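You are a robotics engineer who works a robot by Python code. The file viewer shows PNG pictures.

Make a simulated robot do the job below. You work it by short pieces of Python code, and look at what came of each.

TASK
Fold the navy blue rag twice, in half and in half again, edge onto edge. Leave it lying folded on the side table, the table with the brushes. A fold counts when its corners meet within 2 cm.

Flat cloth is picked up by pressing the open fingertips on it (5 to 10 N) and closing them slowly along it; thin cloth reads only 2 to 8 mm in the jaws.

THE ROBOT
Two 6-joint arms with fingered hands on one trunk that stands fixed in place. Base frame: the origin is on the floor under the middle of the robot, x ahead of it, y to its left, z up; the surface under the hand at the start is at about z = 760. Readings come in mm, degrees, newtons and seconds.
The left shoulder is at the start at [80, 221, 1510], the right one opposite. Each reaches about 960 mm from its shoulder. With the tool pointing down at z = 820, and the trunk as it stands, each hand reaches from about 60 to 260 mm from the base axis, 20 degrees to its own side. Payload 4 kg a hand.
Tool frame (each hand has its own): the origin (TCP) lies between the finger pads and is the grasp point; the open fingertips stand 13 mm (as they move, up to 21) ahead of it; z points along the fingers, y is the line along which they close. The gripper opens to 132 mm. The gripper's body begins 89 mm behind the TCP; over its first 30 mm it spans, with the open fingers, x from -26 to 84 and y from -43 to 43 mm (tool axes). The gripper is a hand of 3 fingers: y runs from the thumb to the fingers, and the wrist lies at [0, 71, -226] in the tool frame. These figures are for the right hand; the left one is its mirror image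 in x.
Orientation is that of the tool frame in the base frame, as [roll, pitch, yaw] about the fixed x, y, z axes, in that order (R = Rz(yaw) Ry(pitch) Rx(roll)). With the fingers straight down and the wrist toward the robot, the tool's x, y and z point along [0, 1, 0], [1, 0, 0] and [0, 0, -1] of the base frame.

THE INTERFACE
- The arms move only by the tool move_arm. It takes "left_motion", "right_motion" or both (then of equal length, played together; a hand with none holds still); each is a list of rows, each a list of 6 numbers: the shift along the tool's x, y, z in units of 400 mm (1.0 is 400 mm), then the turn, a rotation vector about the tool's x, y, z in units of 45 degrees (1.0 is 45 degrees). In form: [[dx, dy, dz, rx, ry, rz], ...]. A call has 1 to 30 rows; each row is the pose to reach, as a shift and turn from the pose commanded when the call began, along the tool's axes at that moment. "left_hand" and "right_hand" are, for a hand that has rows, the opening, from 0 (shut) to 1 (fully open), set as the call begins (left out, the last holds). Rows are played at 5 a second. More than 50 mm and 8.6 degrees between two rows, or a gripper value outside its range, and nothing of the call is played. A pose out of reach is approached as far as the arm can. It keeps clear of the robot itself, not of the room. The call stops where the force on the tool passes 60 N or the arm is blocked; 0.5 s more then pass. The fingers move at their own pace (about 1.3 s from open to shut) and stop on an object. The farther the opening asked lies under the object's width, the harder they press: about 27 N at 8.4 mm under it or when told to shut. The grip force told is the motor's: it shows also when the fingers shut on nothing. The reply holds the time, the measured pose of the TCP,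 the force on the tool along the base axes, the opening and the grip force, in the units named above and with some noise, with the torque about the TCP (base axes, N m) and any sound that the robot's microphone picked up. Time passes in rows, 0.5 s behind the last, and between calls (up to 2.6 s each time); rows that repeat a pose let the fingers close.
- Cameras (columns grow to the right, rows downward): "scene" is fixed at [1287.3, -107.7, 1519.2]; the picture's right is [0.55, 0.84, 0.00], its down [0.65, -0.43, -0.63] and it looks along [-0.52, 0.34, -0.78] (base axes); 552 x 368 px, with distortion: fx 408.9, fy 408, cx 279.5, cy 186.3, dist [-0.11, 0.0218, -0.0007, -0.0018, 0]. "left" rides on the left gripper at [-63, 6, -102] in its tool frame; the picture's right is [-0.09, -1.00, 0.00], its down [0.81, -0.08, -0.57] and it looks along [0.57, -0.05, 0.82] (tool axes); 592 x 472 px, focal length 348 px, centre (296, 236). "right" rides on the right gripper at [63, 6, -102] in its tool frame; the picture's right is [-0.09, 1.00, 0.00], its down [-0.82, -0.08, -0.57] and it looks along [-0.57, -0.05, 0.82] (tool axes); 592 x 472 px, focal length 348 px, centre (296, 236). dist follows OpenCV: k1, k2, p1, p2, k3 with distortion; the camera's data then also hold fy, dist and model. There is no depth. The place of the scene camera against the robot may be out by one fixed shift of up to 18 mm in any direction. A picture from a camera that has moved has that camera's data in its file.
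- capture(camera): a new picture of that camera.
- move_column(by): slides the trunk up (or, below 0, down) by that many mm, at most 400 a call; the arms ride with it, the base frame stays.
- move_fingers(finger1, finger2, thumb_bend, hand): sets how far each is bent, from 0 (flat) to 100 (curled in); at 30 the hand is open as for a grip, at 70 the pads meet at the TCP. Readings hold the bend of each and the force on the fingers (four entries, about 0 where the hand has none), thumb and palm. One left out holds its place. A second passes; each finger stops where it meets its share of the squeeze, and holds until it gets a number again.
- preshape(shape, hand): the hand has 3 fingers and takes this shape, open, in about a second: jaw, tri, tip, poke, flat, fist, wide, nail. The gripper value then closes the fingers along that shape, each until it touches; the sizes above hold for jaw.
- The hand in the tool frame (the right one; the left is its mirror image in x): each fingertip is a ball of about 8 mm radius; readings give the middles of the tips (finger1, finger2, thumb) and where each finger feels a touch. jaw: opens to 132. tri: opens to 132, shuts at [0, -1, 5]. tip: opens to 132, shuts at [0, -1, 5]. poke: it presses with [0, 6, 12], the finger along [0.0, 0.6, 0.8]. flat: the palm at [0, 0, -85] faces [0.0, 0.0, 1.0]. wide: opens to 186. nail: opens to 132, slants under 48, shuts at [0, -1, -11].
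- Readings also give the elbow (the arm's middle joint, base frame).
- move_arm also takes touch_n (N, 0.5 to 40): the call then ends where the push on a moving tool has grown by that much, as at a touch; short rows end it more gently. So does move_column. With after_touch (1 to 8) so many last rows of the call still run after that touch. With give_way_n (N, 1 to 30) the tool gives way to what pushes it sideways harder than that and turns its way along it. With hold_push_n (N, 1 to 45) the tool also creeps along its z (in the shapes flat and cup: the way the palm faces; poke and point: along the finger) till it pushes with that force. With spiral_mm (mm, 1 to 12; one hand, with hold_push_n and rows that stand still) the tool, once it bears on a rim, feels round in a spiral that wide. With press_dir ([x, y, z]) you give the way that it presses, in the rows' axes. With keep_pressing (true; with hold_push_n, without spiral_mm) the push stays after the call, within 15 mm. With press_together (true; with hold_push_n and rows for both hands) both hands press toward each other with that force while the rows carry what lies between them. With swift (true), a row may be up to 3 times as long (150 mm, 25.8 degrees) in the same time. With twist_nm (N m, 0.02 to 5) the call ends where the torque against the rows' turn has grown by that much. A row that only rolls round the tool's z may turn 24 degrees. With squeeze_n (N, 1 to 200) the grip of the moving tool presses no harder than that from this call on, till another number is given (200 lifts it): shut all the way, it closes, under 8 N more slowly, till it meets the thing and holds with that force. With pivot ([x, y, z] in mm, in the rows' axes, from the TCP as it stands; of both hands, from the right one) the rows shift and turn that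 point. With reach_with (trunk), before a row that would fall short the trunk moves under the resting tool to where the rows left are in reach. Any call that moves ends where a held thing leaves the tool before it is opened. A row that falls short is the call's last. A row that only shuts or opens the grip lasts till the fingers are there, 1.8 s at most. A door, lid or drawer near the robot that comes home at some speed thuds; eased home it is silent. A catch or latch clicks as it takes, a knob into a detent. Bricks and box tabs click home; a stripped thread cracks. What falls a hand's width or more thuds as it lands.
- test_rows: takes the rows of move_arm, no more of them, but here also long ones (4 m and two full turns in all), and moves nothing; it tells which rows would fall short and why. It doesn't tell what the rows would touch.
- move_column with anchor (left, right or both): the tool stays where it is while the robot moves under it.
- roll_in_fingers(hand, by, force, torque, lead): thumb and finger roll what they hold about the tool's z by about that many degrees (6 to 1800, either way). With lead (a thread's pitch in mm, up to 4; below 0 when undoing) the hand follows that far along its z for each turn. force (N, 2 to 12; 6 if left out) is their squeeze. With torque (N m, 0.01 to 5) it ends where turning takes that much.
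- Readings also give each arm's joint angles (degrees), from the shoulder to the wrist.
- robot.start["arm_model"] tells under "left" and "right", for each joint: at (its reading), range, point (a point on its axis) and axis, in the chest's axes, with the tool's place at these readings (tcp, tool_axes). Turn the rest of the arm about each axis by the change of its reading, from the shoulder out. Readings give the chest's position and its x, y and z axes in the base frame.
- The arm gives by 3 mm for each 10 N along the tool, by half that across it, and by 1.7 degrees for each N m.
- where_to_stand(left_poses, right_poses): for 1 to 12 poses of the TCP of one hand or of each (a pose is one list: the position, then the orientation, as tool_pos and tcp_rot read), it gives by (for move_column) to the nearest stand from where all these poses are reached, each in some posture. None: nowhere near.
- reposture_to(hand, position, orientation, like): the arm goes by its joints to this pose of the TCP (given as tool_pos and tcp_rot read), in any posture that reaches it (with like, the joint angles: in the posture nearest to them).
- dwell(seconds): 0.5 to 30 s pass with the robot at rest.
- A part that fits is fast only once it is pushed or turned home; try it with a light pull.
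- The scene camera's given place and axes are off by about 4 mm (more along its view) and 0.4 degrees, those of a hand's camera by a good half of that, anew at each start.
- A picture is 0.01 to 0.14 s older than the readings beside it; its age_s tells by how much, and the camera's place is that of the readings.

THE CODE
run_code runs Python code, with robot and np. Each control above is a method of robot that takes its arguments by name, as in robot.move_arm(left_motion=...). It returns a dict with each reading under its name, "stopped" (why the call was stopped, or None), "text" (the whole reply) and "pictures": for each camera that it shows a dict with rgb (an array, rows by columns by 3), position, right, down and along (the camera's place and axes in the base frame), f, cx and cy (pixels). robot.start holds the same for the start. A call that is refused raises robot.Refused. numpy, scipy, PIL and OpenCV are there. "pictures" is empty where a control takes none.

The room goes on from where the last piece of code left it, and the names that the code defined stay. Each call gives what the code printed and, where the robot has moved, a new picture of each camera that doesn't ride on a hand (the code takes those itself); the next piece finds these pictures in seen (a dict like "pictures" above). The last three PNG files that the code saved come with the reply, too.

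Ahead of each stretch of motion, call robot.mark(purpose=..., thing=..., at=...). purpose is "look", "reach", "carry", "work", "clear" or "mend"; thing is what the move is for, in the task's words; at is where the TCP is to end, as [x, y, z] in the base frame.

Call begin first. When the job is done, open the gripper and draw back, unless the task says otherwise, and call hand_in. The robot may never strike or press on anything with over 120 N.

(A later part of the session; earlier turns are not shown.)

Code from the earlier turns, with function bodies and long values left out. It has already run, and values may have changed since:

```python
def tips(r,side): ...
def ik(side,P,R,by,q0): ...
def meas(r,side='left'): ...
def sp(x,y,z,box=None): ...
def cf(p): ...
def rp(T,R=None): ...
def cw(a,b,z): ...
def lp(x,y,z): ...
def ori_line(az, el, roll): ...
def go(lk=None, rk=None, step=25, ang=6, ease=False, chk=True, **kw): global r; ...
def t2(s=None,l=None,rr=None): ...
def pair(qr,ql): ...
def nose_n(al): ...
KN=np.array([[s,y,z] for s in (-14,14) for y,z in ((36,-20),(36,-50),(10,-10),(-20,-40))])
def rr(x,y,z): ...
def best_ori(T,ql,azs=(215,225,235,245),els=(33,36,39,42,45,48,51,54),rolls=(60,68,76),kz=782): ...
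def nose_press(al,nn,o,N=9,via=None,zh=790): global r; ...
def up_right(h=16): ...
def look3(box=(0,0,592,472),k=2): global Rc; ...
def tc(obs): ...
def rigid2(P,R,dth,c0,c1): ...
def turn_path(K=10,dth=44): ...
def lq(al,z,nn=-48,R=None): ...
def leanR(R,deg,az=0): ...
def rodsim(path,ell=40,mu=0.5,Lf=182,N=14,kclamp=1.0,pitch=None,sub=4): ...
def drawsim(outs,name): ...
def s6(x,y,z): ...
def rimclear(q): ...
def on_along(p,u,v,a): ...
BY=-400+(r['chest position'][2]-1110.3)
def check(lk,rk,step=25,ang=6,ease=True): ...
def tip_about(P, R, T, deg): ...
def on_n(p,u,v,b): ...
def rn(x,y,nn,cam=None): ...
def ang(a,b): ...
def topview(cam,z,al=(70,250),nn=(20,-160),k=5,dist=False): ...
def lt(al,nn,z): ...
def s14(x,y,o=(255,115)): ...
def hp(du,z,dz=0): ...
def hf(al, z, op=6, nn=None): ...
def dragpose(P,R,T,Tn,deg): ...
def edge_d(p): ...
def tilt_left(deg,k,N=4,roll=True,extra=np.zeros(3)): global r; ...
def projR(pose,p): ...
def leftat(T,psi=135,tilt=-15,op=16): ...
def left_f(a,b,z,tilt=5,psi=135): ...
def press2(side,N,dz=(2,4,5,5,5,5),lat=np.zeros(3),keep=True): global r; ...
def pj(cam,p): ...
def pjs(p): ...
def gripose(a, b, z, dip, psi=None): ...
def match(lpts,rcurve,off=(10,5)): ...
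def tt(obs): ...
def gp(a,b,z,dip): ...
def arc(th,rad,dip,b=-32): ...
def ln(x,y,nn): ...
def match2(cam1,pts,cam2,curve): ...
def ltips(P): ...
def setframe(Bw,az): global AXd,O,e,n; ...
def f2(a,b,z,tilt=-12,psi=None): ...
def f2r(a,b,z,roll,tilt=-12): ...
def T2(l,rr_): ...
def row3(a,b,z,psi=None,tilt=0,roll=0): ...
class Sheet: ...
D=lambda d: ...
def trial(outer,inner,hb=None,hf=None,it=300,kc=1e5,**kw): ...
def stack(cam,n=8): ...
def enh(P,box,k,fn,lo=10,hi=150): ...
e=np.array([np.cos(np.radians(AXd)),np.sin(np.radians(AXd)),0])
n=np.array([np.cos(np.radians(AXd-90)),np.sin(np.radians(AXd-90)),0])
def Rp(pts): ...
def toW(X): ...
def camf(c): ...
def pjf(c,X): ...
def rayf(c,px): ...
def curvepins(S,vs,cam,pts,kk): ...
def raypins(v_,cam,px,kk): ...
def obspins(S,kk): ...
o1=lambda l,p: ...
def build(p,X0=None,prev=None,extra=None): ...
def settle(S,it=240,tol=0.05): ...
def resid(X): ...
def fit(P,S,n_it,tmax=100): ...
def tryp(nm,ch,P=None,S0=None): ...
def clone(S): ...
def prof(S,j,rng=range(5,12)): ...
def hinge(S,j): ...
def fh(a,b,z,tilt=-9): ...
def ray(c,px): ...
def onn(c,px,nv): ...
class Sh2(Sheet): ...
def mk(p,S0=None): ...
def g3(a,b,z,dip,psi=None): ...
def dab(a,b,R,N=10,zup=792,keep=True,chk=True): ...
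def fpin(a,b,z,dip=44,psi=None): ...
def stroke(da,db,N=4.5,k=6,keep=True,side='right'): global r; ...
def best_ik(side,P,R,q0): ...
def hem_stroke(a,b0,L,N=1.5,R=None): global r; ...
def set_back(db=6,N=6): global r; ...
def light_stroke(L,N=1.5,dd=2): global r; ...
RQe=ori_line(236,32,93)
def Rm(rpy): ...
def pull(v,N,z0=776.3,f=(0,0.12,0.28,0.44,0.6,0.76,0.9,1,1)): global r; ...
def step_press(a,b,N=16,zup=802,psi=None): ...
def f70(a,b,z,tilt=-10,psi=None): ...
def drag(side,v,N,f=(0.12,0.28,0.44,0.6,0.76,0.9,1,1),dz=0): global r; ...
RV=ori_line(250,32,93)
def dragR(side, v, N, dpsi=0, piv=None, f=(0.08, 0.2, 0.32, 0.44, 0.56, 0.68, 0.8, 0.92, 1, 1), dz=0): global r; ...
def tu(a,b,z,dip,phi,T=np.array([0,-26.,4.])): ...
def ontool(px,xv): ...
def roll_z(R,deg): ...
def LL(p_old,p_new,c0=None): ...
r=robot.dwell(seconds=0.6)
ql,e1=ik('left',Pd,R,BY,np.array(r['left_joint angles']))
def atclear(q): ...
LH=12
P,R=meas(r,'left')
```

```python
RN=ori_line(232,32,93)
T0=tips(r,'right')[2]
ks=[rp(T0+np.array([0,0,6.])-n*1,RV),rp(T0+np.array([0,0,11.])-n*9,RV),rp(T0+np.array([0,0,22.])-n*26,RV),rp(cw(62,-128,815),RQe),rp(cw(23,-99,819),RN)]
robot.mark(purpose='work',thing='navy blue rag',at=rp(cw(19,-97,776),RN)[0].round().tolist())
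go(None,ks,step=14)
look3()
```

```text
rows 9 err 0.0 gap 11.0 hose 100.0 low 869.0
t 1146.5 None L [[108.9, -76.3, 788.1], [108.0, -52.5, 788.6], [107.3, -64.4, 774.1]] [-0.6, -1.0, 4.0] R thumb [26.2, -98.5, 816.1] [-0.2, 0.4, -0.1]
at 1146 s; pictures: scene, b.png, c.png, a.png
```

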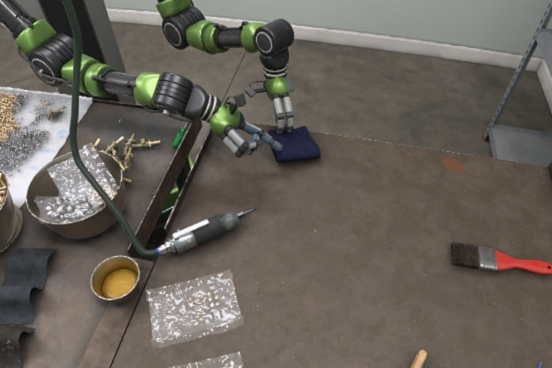

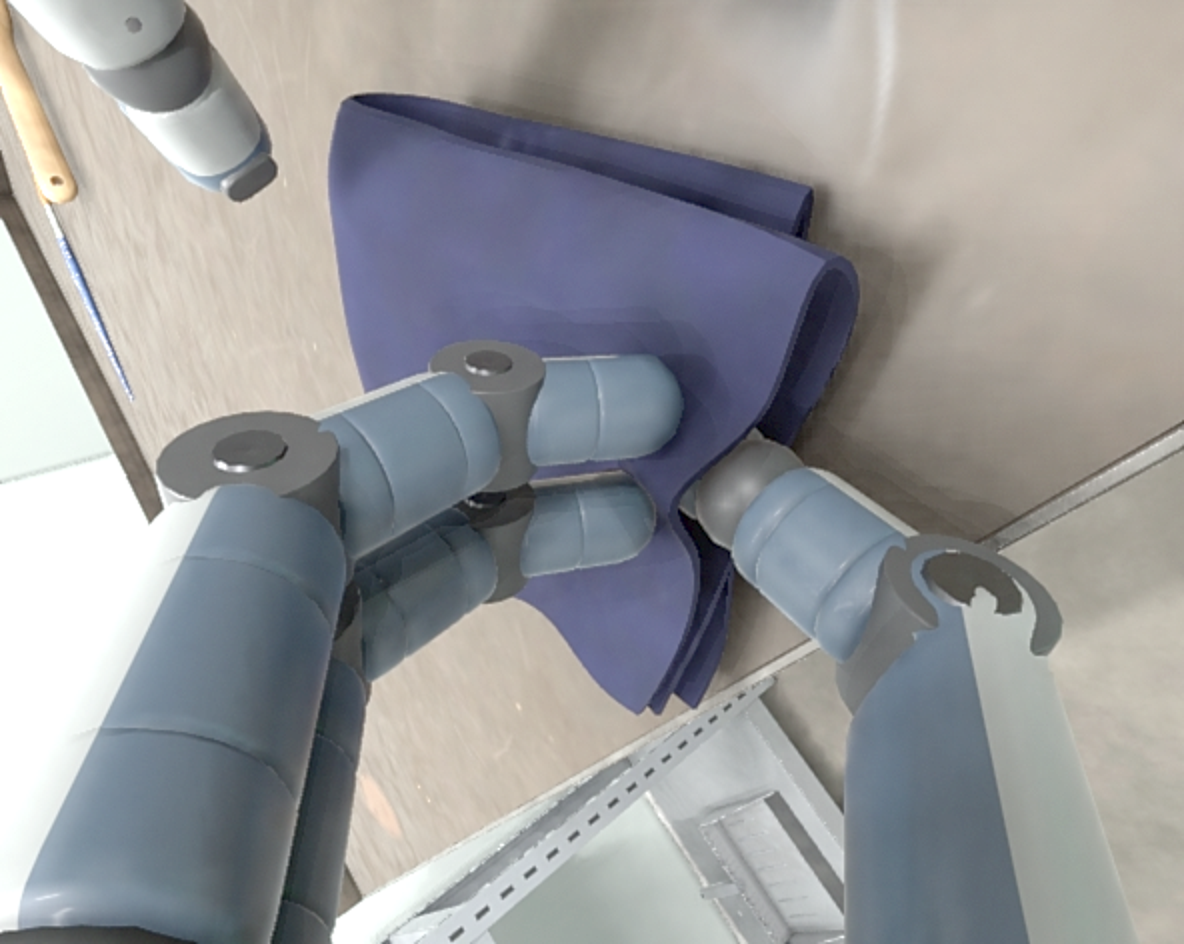

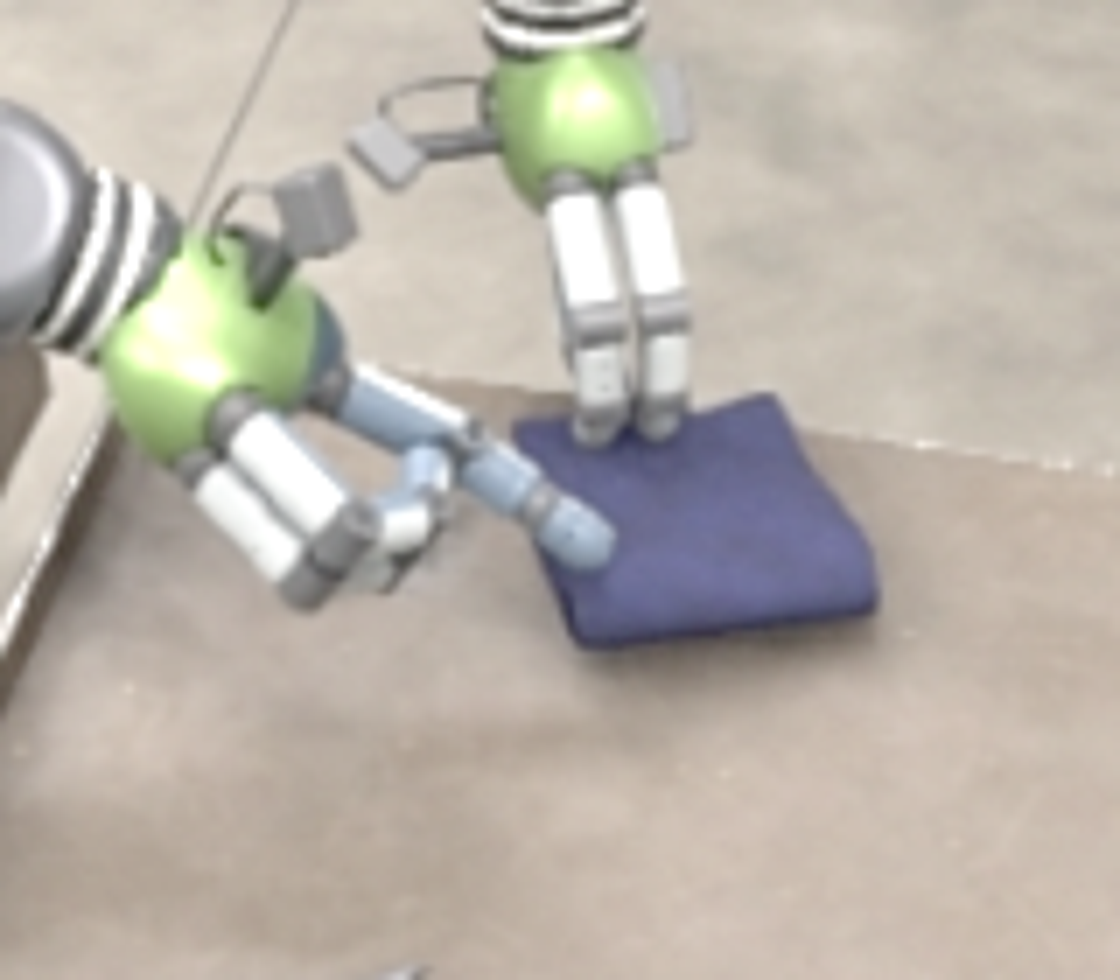

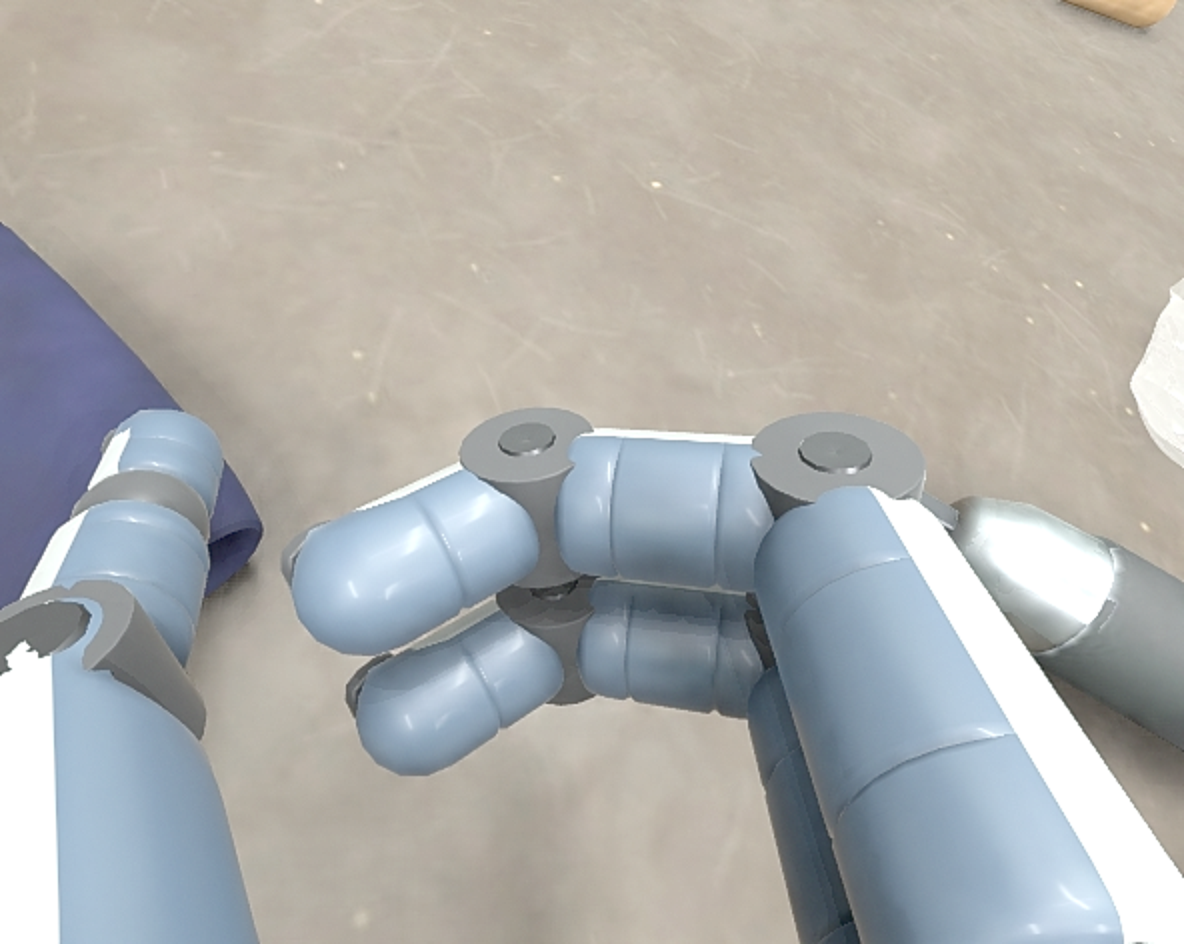

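```python
print(pair(np.array(r['right_joint angles']),np.array(r['left_joint angles'])))
print('J',T2((343,103),(260,530)))
go(None,[rp(cw(21.5,-97,800),RN),rp(cw(19.5,-97,783),RN)],step=8)
press2('right',10,dz=(2,4,6,7,7,7,7))
look3()
```

```text
(44, 'thumb', [721.0, 278.0, 816.0], 'fing', [673.0, 331.0, 793.0])
J ([18.1, -105.4, 789.8], [2.2, 2.2])
rows 5 err 0.0 gap 46.0 hose 108.0 low 901.0
t 1148.0 None L [[108.8, -76.4, 788.0], [108.0, -52.6, 788.5], [107.3, -64.5, 774.0]] [0.1, -0.1, 3.7] R thumb [19.1, -96.0, 784.4] [-0.5, -0.7, 1.9]
t 1149.6 None L [[109.0, -76.6, 787.9], [108.1, -52.8, 788.4], [107.4, -64.6, 773.9]] [0.1, 0.1, 3.1] R thumb [19.0, -95.8, 775.2] [-0.1, -0.6, 8.4]
at 1150 s; pictures: scene, b.png, c.png, a.png
```

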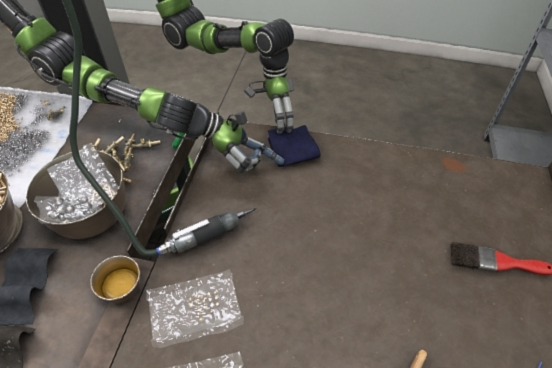

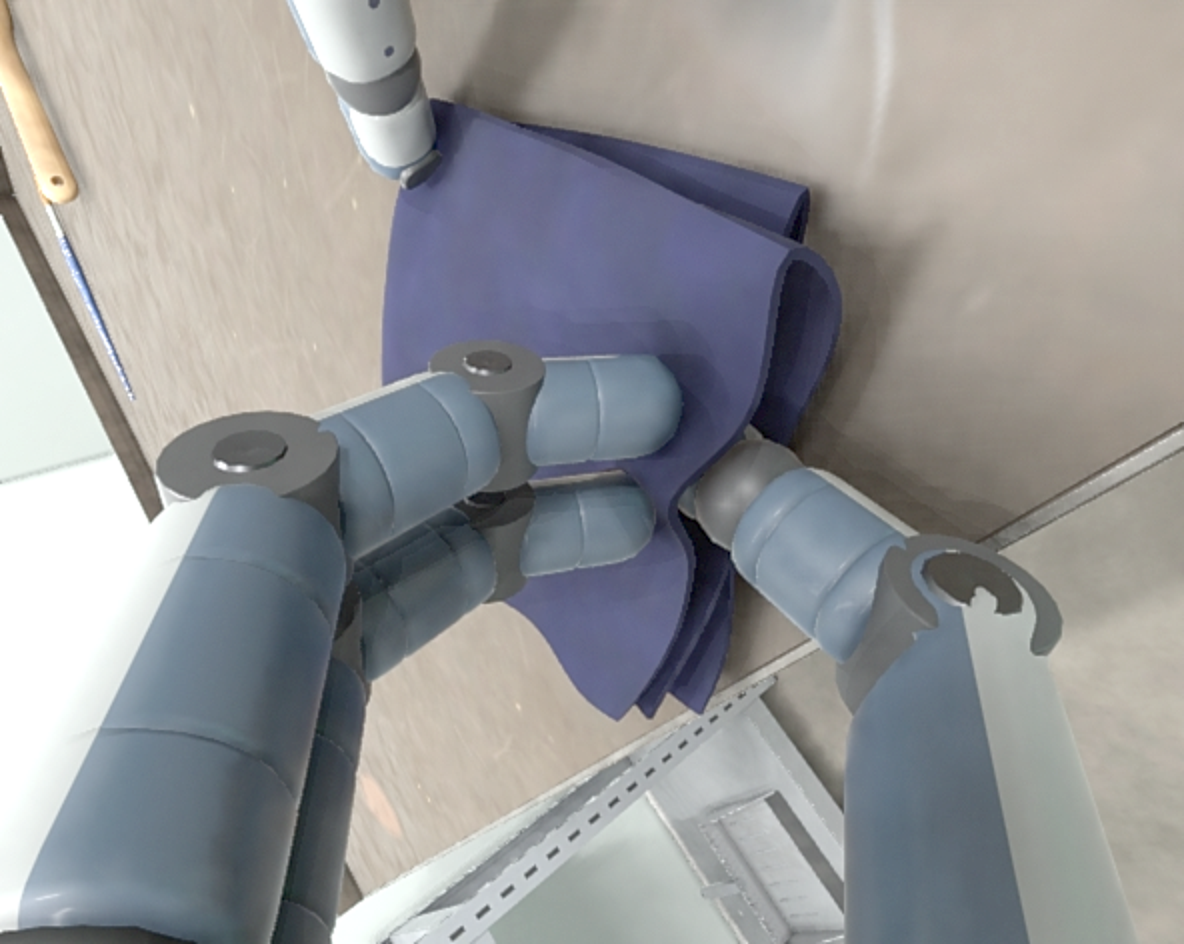

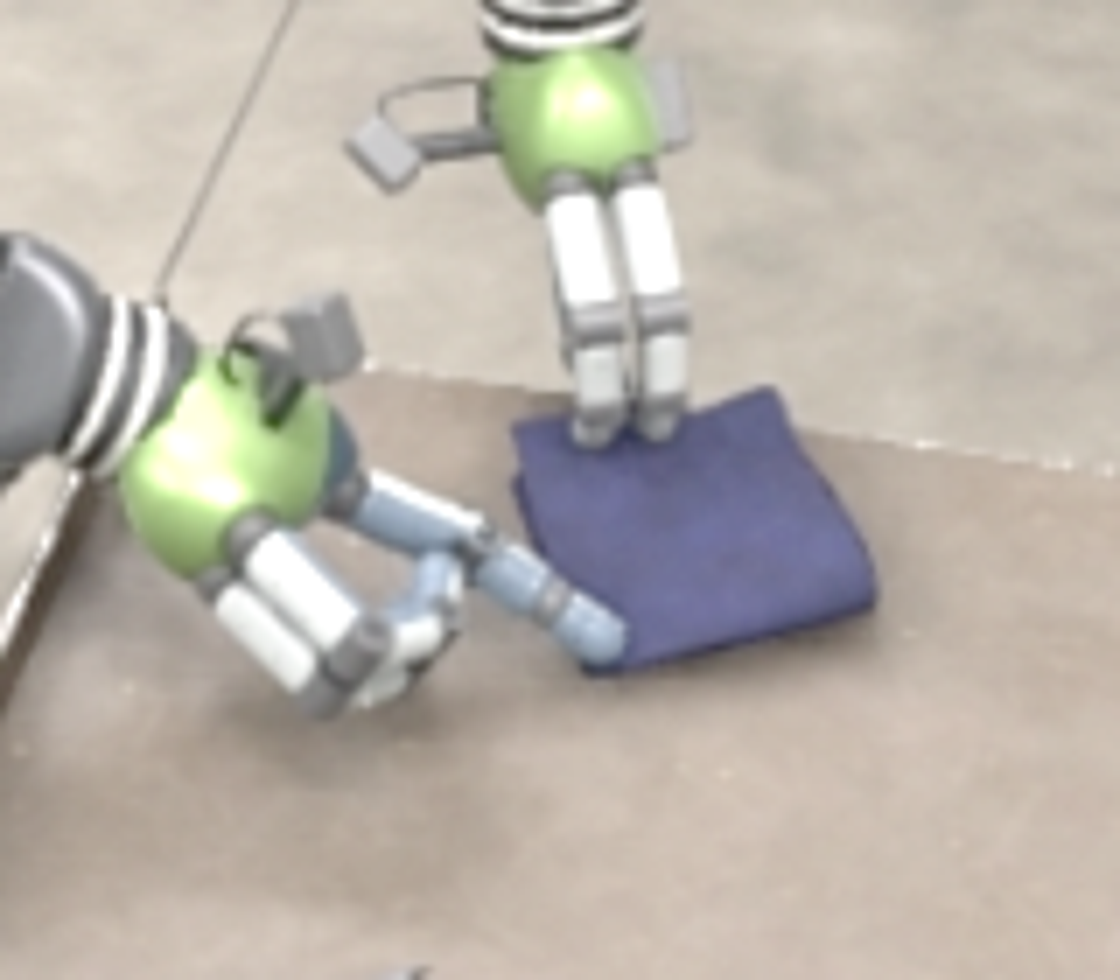

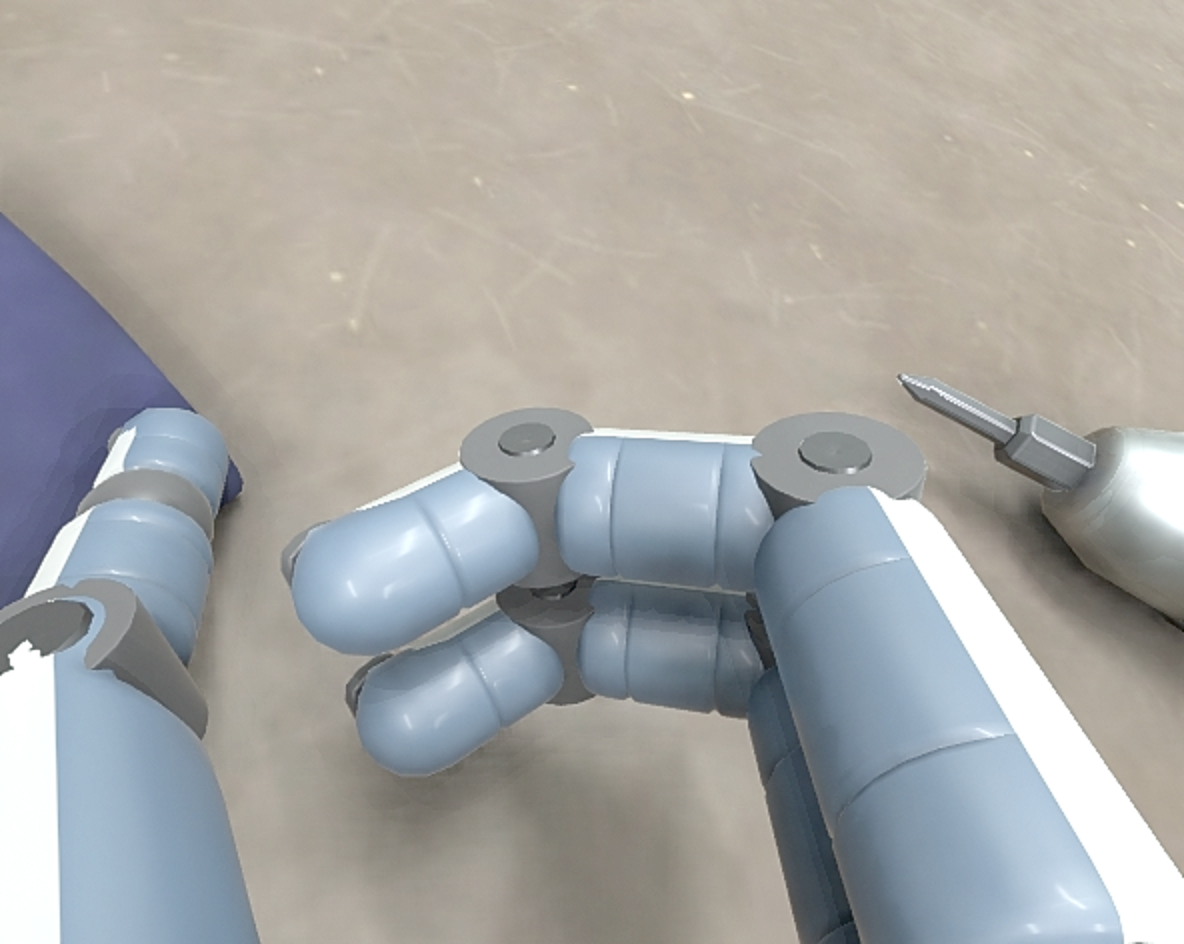

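```python
print([cf(sp(*p)).tolist() for p in [(588,677,765),(680,660,768),(770,633,773),(873,606,778)]], rr(243+9,487+3,765))
T0=tips(r,'right')[2]
def dab(a,b,ztop,RR,N=10,da=2.5):
    T0=tips(r,'right')[2]
    go(None,[rp(T0+np.array([0,0,14.]),RR),rp(cw(a+da,(b+cf(T0)[1])/2,ztop+6),RR),rp(cw(a+da,b,ztop+4),RR)],step=14)
    go(None,[rp(cw(a,b,783),RR)],step=8,chk=False)
    press2('right',N,dz=(2,4,6,7,7,7))
robot.mark(purpose='work',thing='navy blue rag',at=rp(cw(18,-67,776),RN)[0].round().tolist())
dab(18,-67,804,RN)
look3()
```

```text
[[9.9, -100.3, 765.0], [7.8, -67.4, 768.0], [8.7, -34.5, 773.0], [8.5, 3.2, 778.0]] [  10.9 -101.9  765. ]
rows 5 err 0.0 gap 39.0 hose 111.0 low 902.0
t 1151.2 None L [[108.7, -76.4, 787.8], [107.9, -52.6, 788.3], [107.2, -64.4, 773.8]] [0.5, 1.0, 3.1] R thumb [20.1, -69.2, 798.4] [-0.2, -0.9, -0.3]
t 1152.3 None L [[108.8, -76.4, 787.8], [108.0, -52.6, 788.3], [107.3, -64.5, 773.8]] [-0.2, 0.2, 3.6] R thumb [17.3, -66.1, 784.3] [0.5, -0.8, 0.4]
t 1153.7 None L [[108.8, -76.8, 787.6], [107.9, -53.0, 788.2], [107.2, -64.9, 773.7]] [0.7, 0.4, 3.3] R thumb [17.5, -64.4, 776.0] [-0.5, -0.8, 9.4]
at 1154 s; pictures: scene, b.png, c.png, a.png
```

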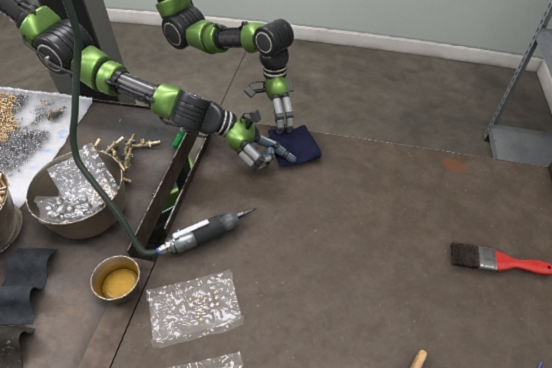

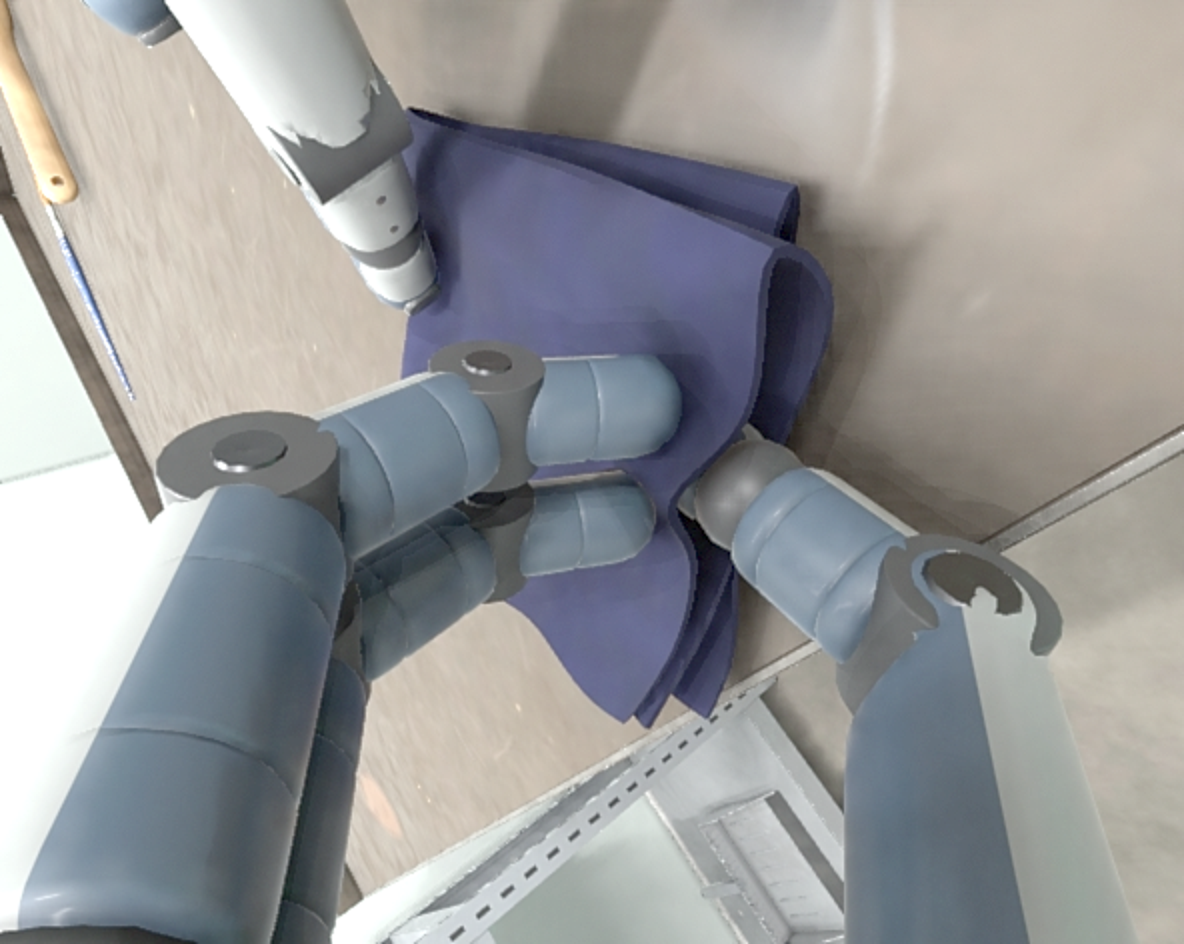

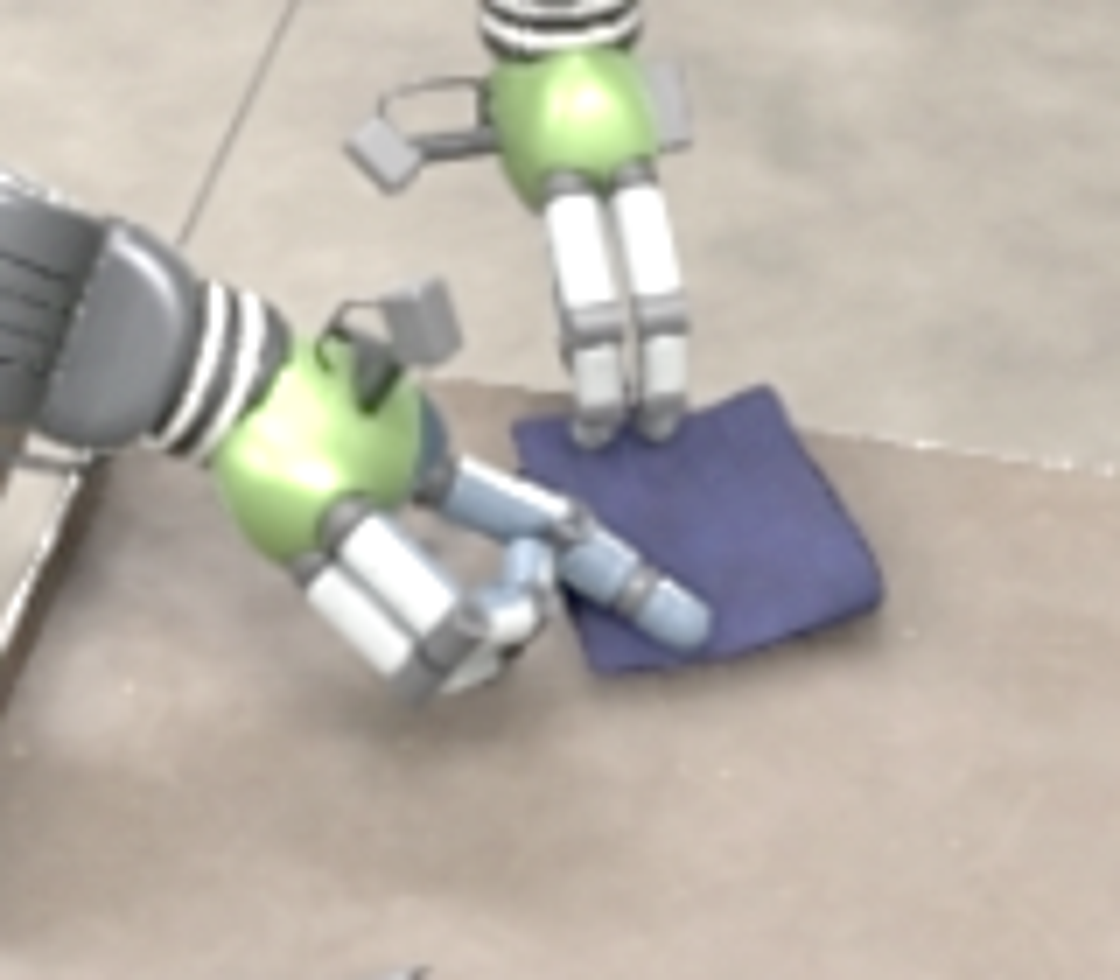

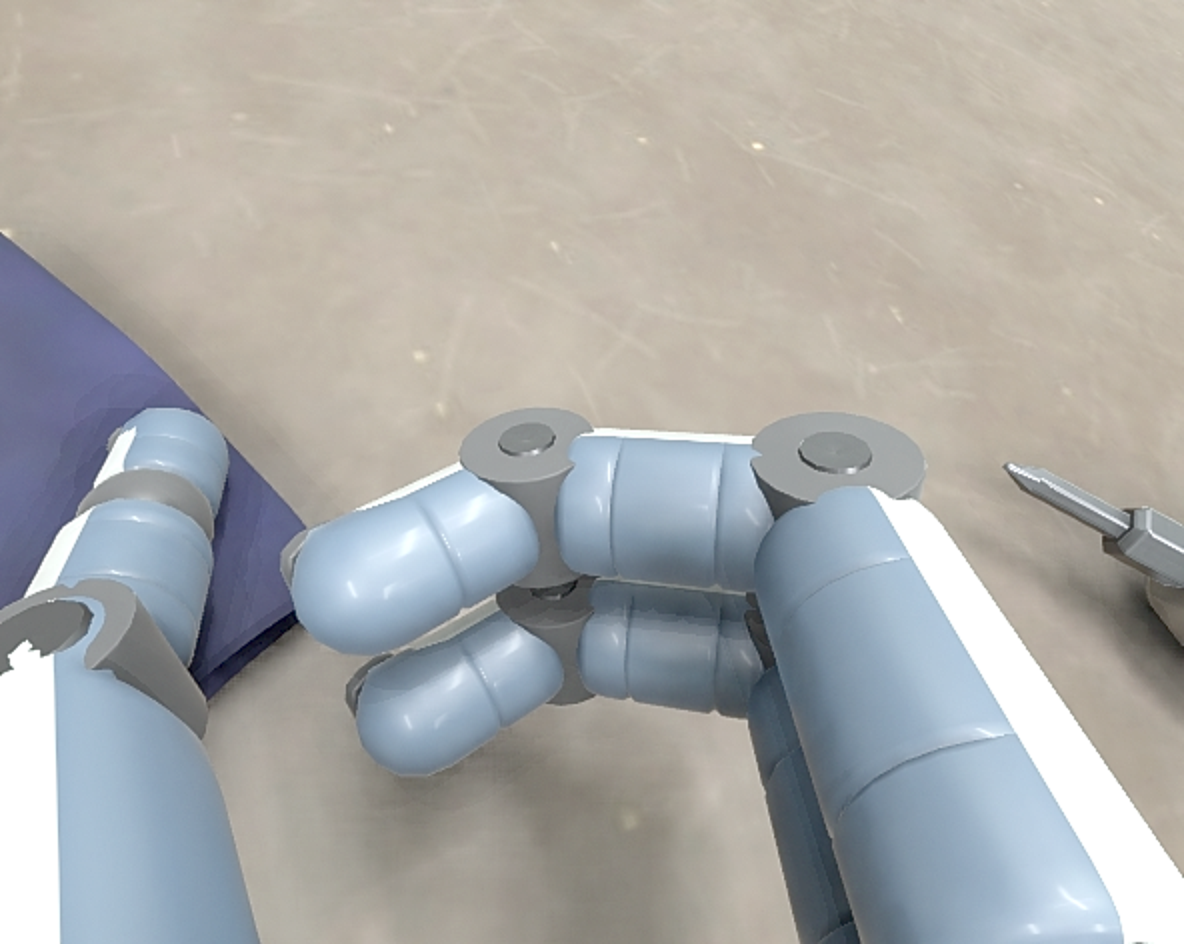

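```python
print([cf(sp(*p)).tolist() for p in [(597,678,765),(700,660,766),(790,633,770),(880,605,776)]],'A',lp(710,716,772),edge_d(cw(*lp(710,716,772))))
RN2=ori_line(226,30,93)
for b in (-40,-36,-32):
    qr,e2=ik('right',*rp(cw(20,b,775),RN2),BY,np.array(r['right_joint angles'])); print(b,round(e2,1),pair(qr,np.array(r['left_joint angles'])))
robot.mark(purpose='work',thing='navy blue rag',at=rp(cw(20,-37,776),RN2)[0].round().tolist())
dab(20,-37,806,RN2)
look3()
```

```text
[[8.7, -97.3, 765.0], [7.9, -60.0, 766.0], [9.7, -26.7, 770.0], [10.2, 6.4, 776.0]] A [127.6  -3.3 772. ] 2.158586316942562
-40 0.0 (13, 'thumb2', [715.0, 309.0, 798.0], 'fing', [673.0, 332.0, 792.0])
-36 0.0 (13, 'thumb2', [716.0, 313.0, 798.0], 'fing', [673.0, 332.0, 792.0])
-32 1.3 (12, 'thumb2', [716.0, 316.0, 798.0], 'fing', [673.0, 332.0, 792.0])
rows 5 err 0.0 gap 25.0 hose 131.0 low 916.0
t 1155.3 None L [[108.7, -76.6, 787.7], [107.7, -52.8, 788.2], [107.1, -64.7, 773.7]] [-0.7, 1.1, 4.6] R thumb [19.7, -39.0, 802.2] [-0.4, -0.1, -0.3]
t 1157.0 None L [[108.8, -76.6, 787.6], [107.9, -52.8, 788.0], [107.2, -64.6, 773.6]] [-1.4, 0.1, 4.4] R thumb [21.2, -35.9, 783.4] [-0.1, -0.4, 0.8]
t 1158.6 None L [[108.8, -76.7, 787.7], [107.9, -52.9, 788.1], [107.2, -64.8, 773.7]] [0.3, -1.5, 4.8] R thumb [20.8, -34.5, 775.9] [-1.0, -0.8, 9.4]
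at 1159 s; pictures: scene, b.png, c.png, a.png
```

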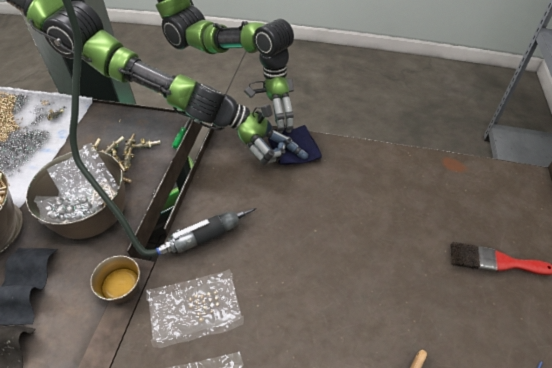

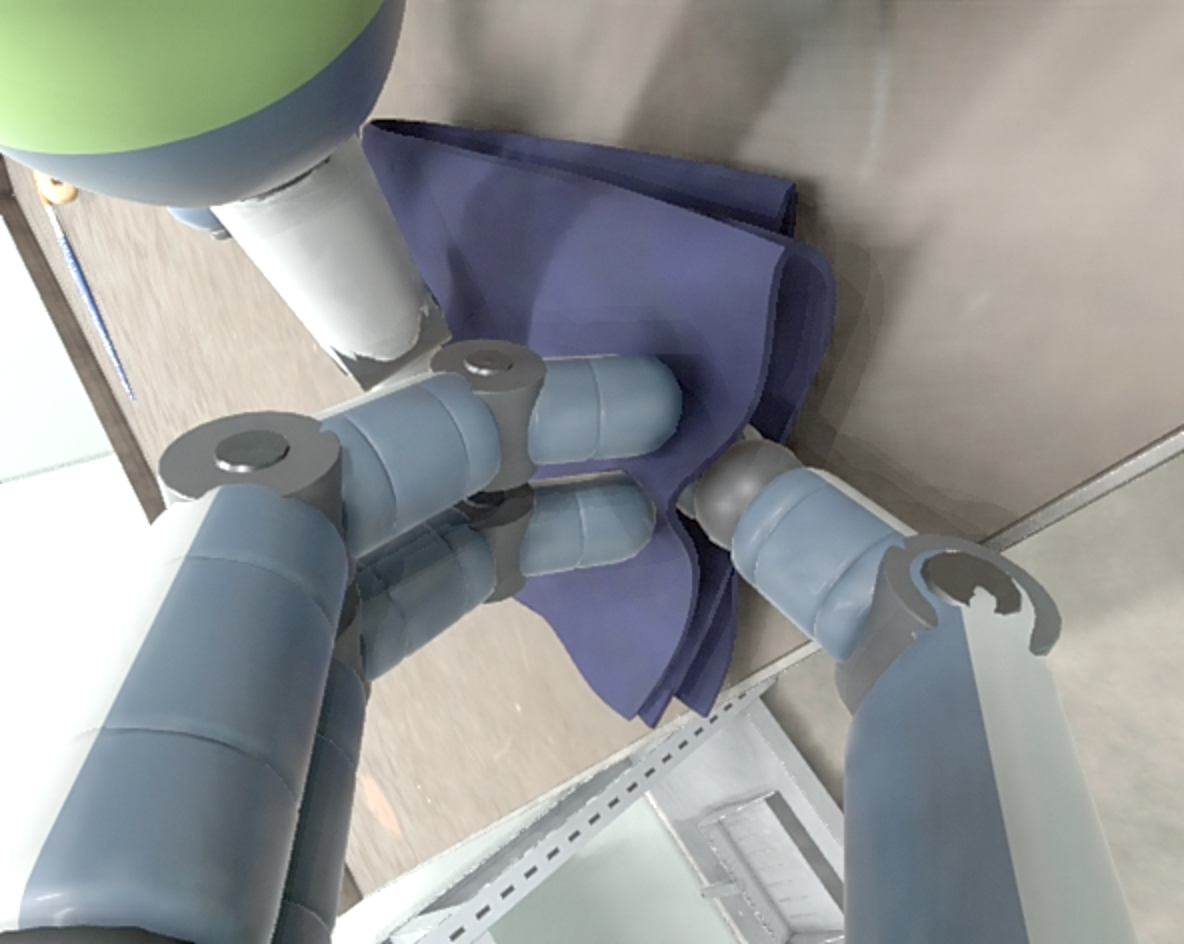

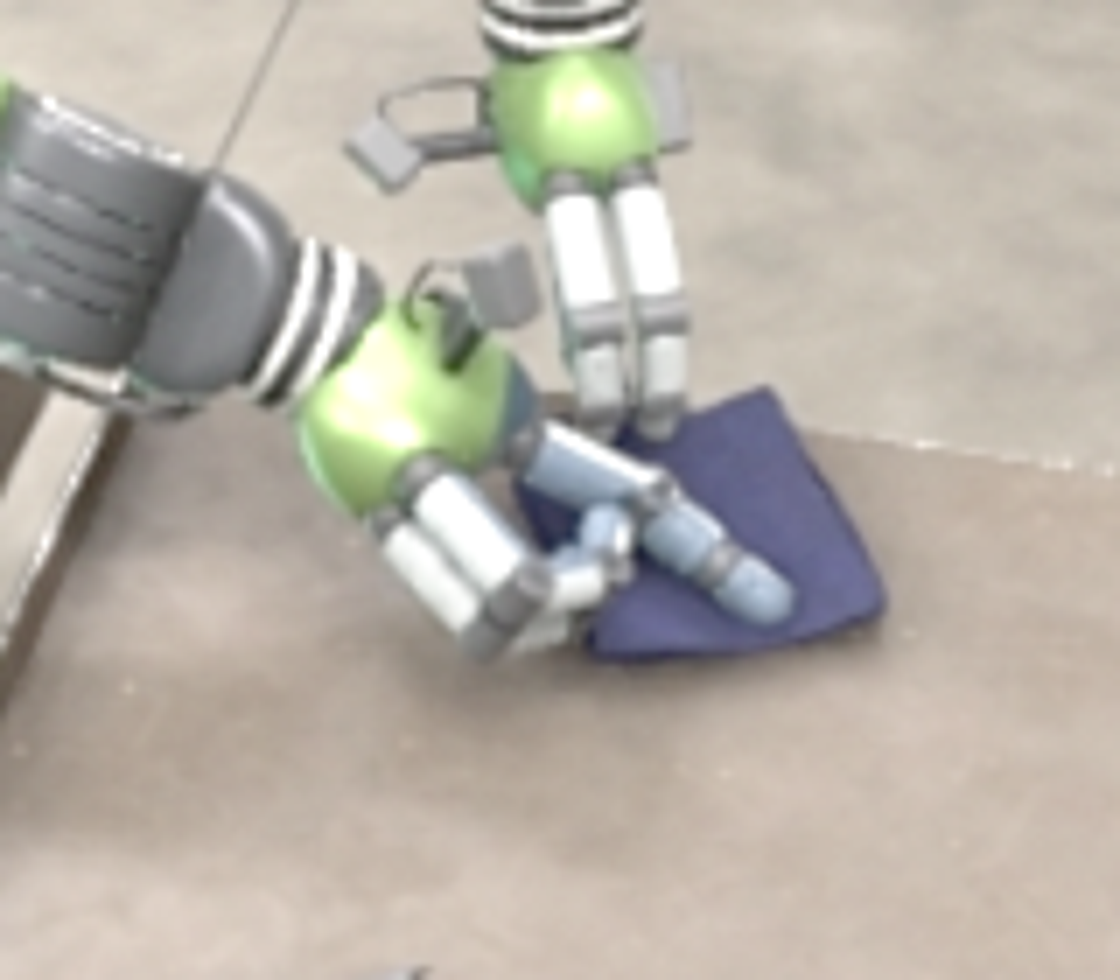

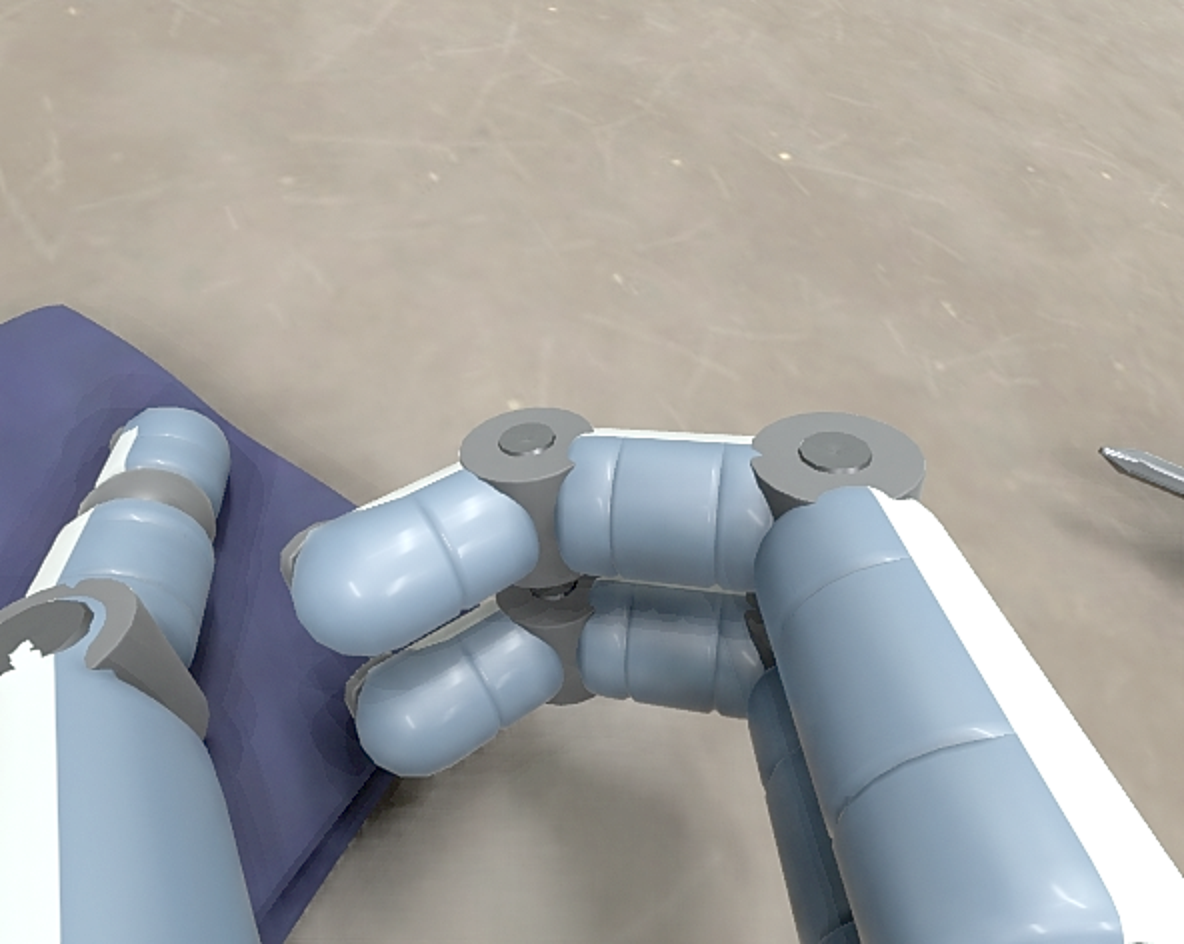

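```python
P,R=meas(r,'left')
robot.mark(purpose='clear',thing='navy blue rag',at=(P+e*40+np.array([0,0,30.])).round().tolist())
go([(P+np.array([0,0,15.]),R)],None,step=6,chk=False,squeeze_n=15)
r=robot.move_fingers(hand='left',finger1=56,finger2=56); print(r['left_bend'])
P,R=meas(r,'left')
go([(P+e*18+np.array([0,0,3.])+n*2,R),(P+e*36+np.array([0,0,16.])+n*22,R)],None,step=10,chk=False)
print(r['left_bend'],pair(np.array(r['right_joint angles']),np.array(r['left_joint angles'])))
look3()
```

```text
t 1159.7 None L [[106.8, -77.6, 803.1], [106.1, -53.4, 803.0], [105.3, -65.8, 788.2]] [1.8, 0.1, -0.9] R thumb [20.8, -34.1, 775.9] [-2.2, -1.4, 10.9]
[59.0, 59.0, 73.0]
t 1162.8 None L [[111.5, -54.5, 836.4], [111.9, -30.3, 838.0], [138.0, -42.0, 812.1]] [-0.5, -0.8, 0.0] R thumb [20.6, -34.2, 775.9] [-1.6, -1.9, 10.5]
[56.0, 56.0, 73.0] (52, 'h110', [667.0, 249.0, 840.0], 'fing', [647.0, 364.0, 822.0])
at 1163 s; pictures: scene, b.png, c.png, a.png
```

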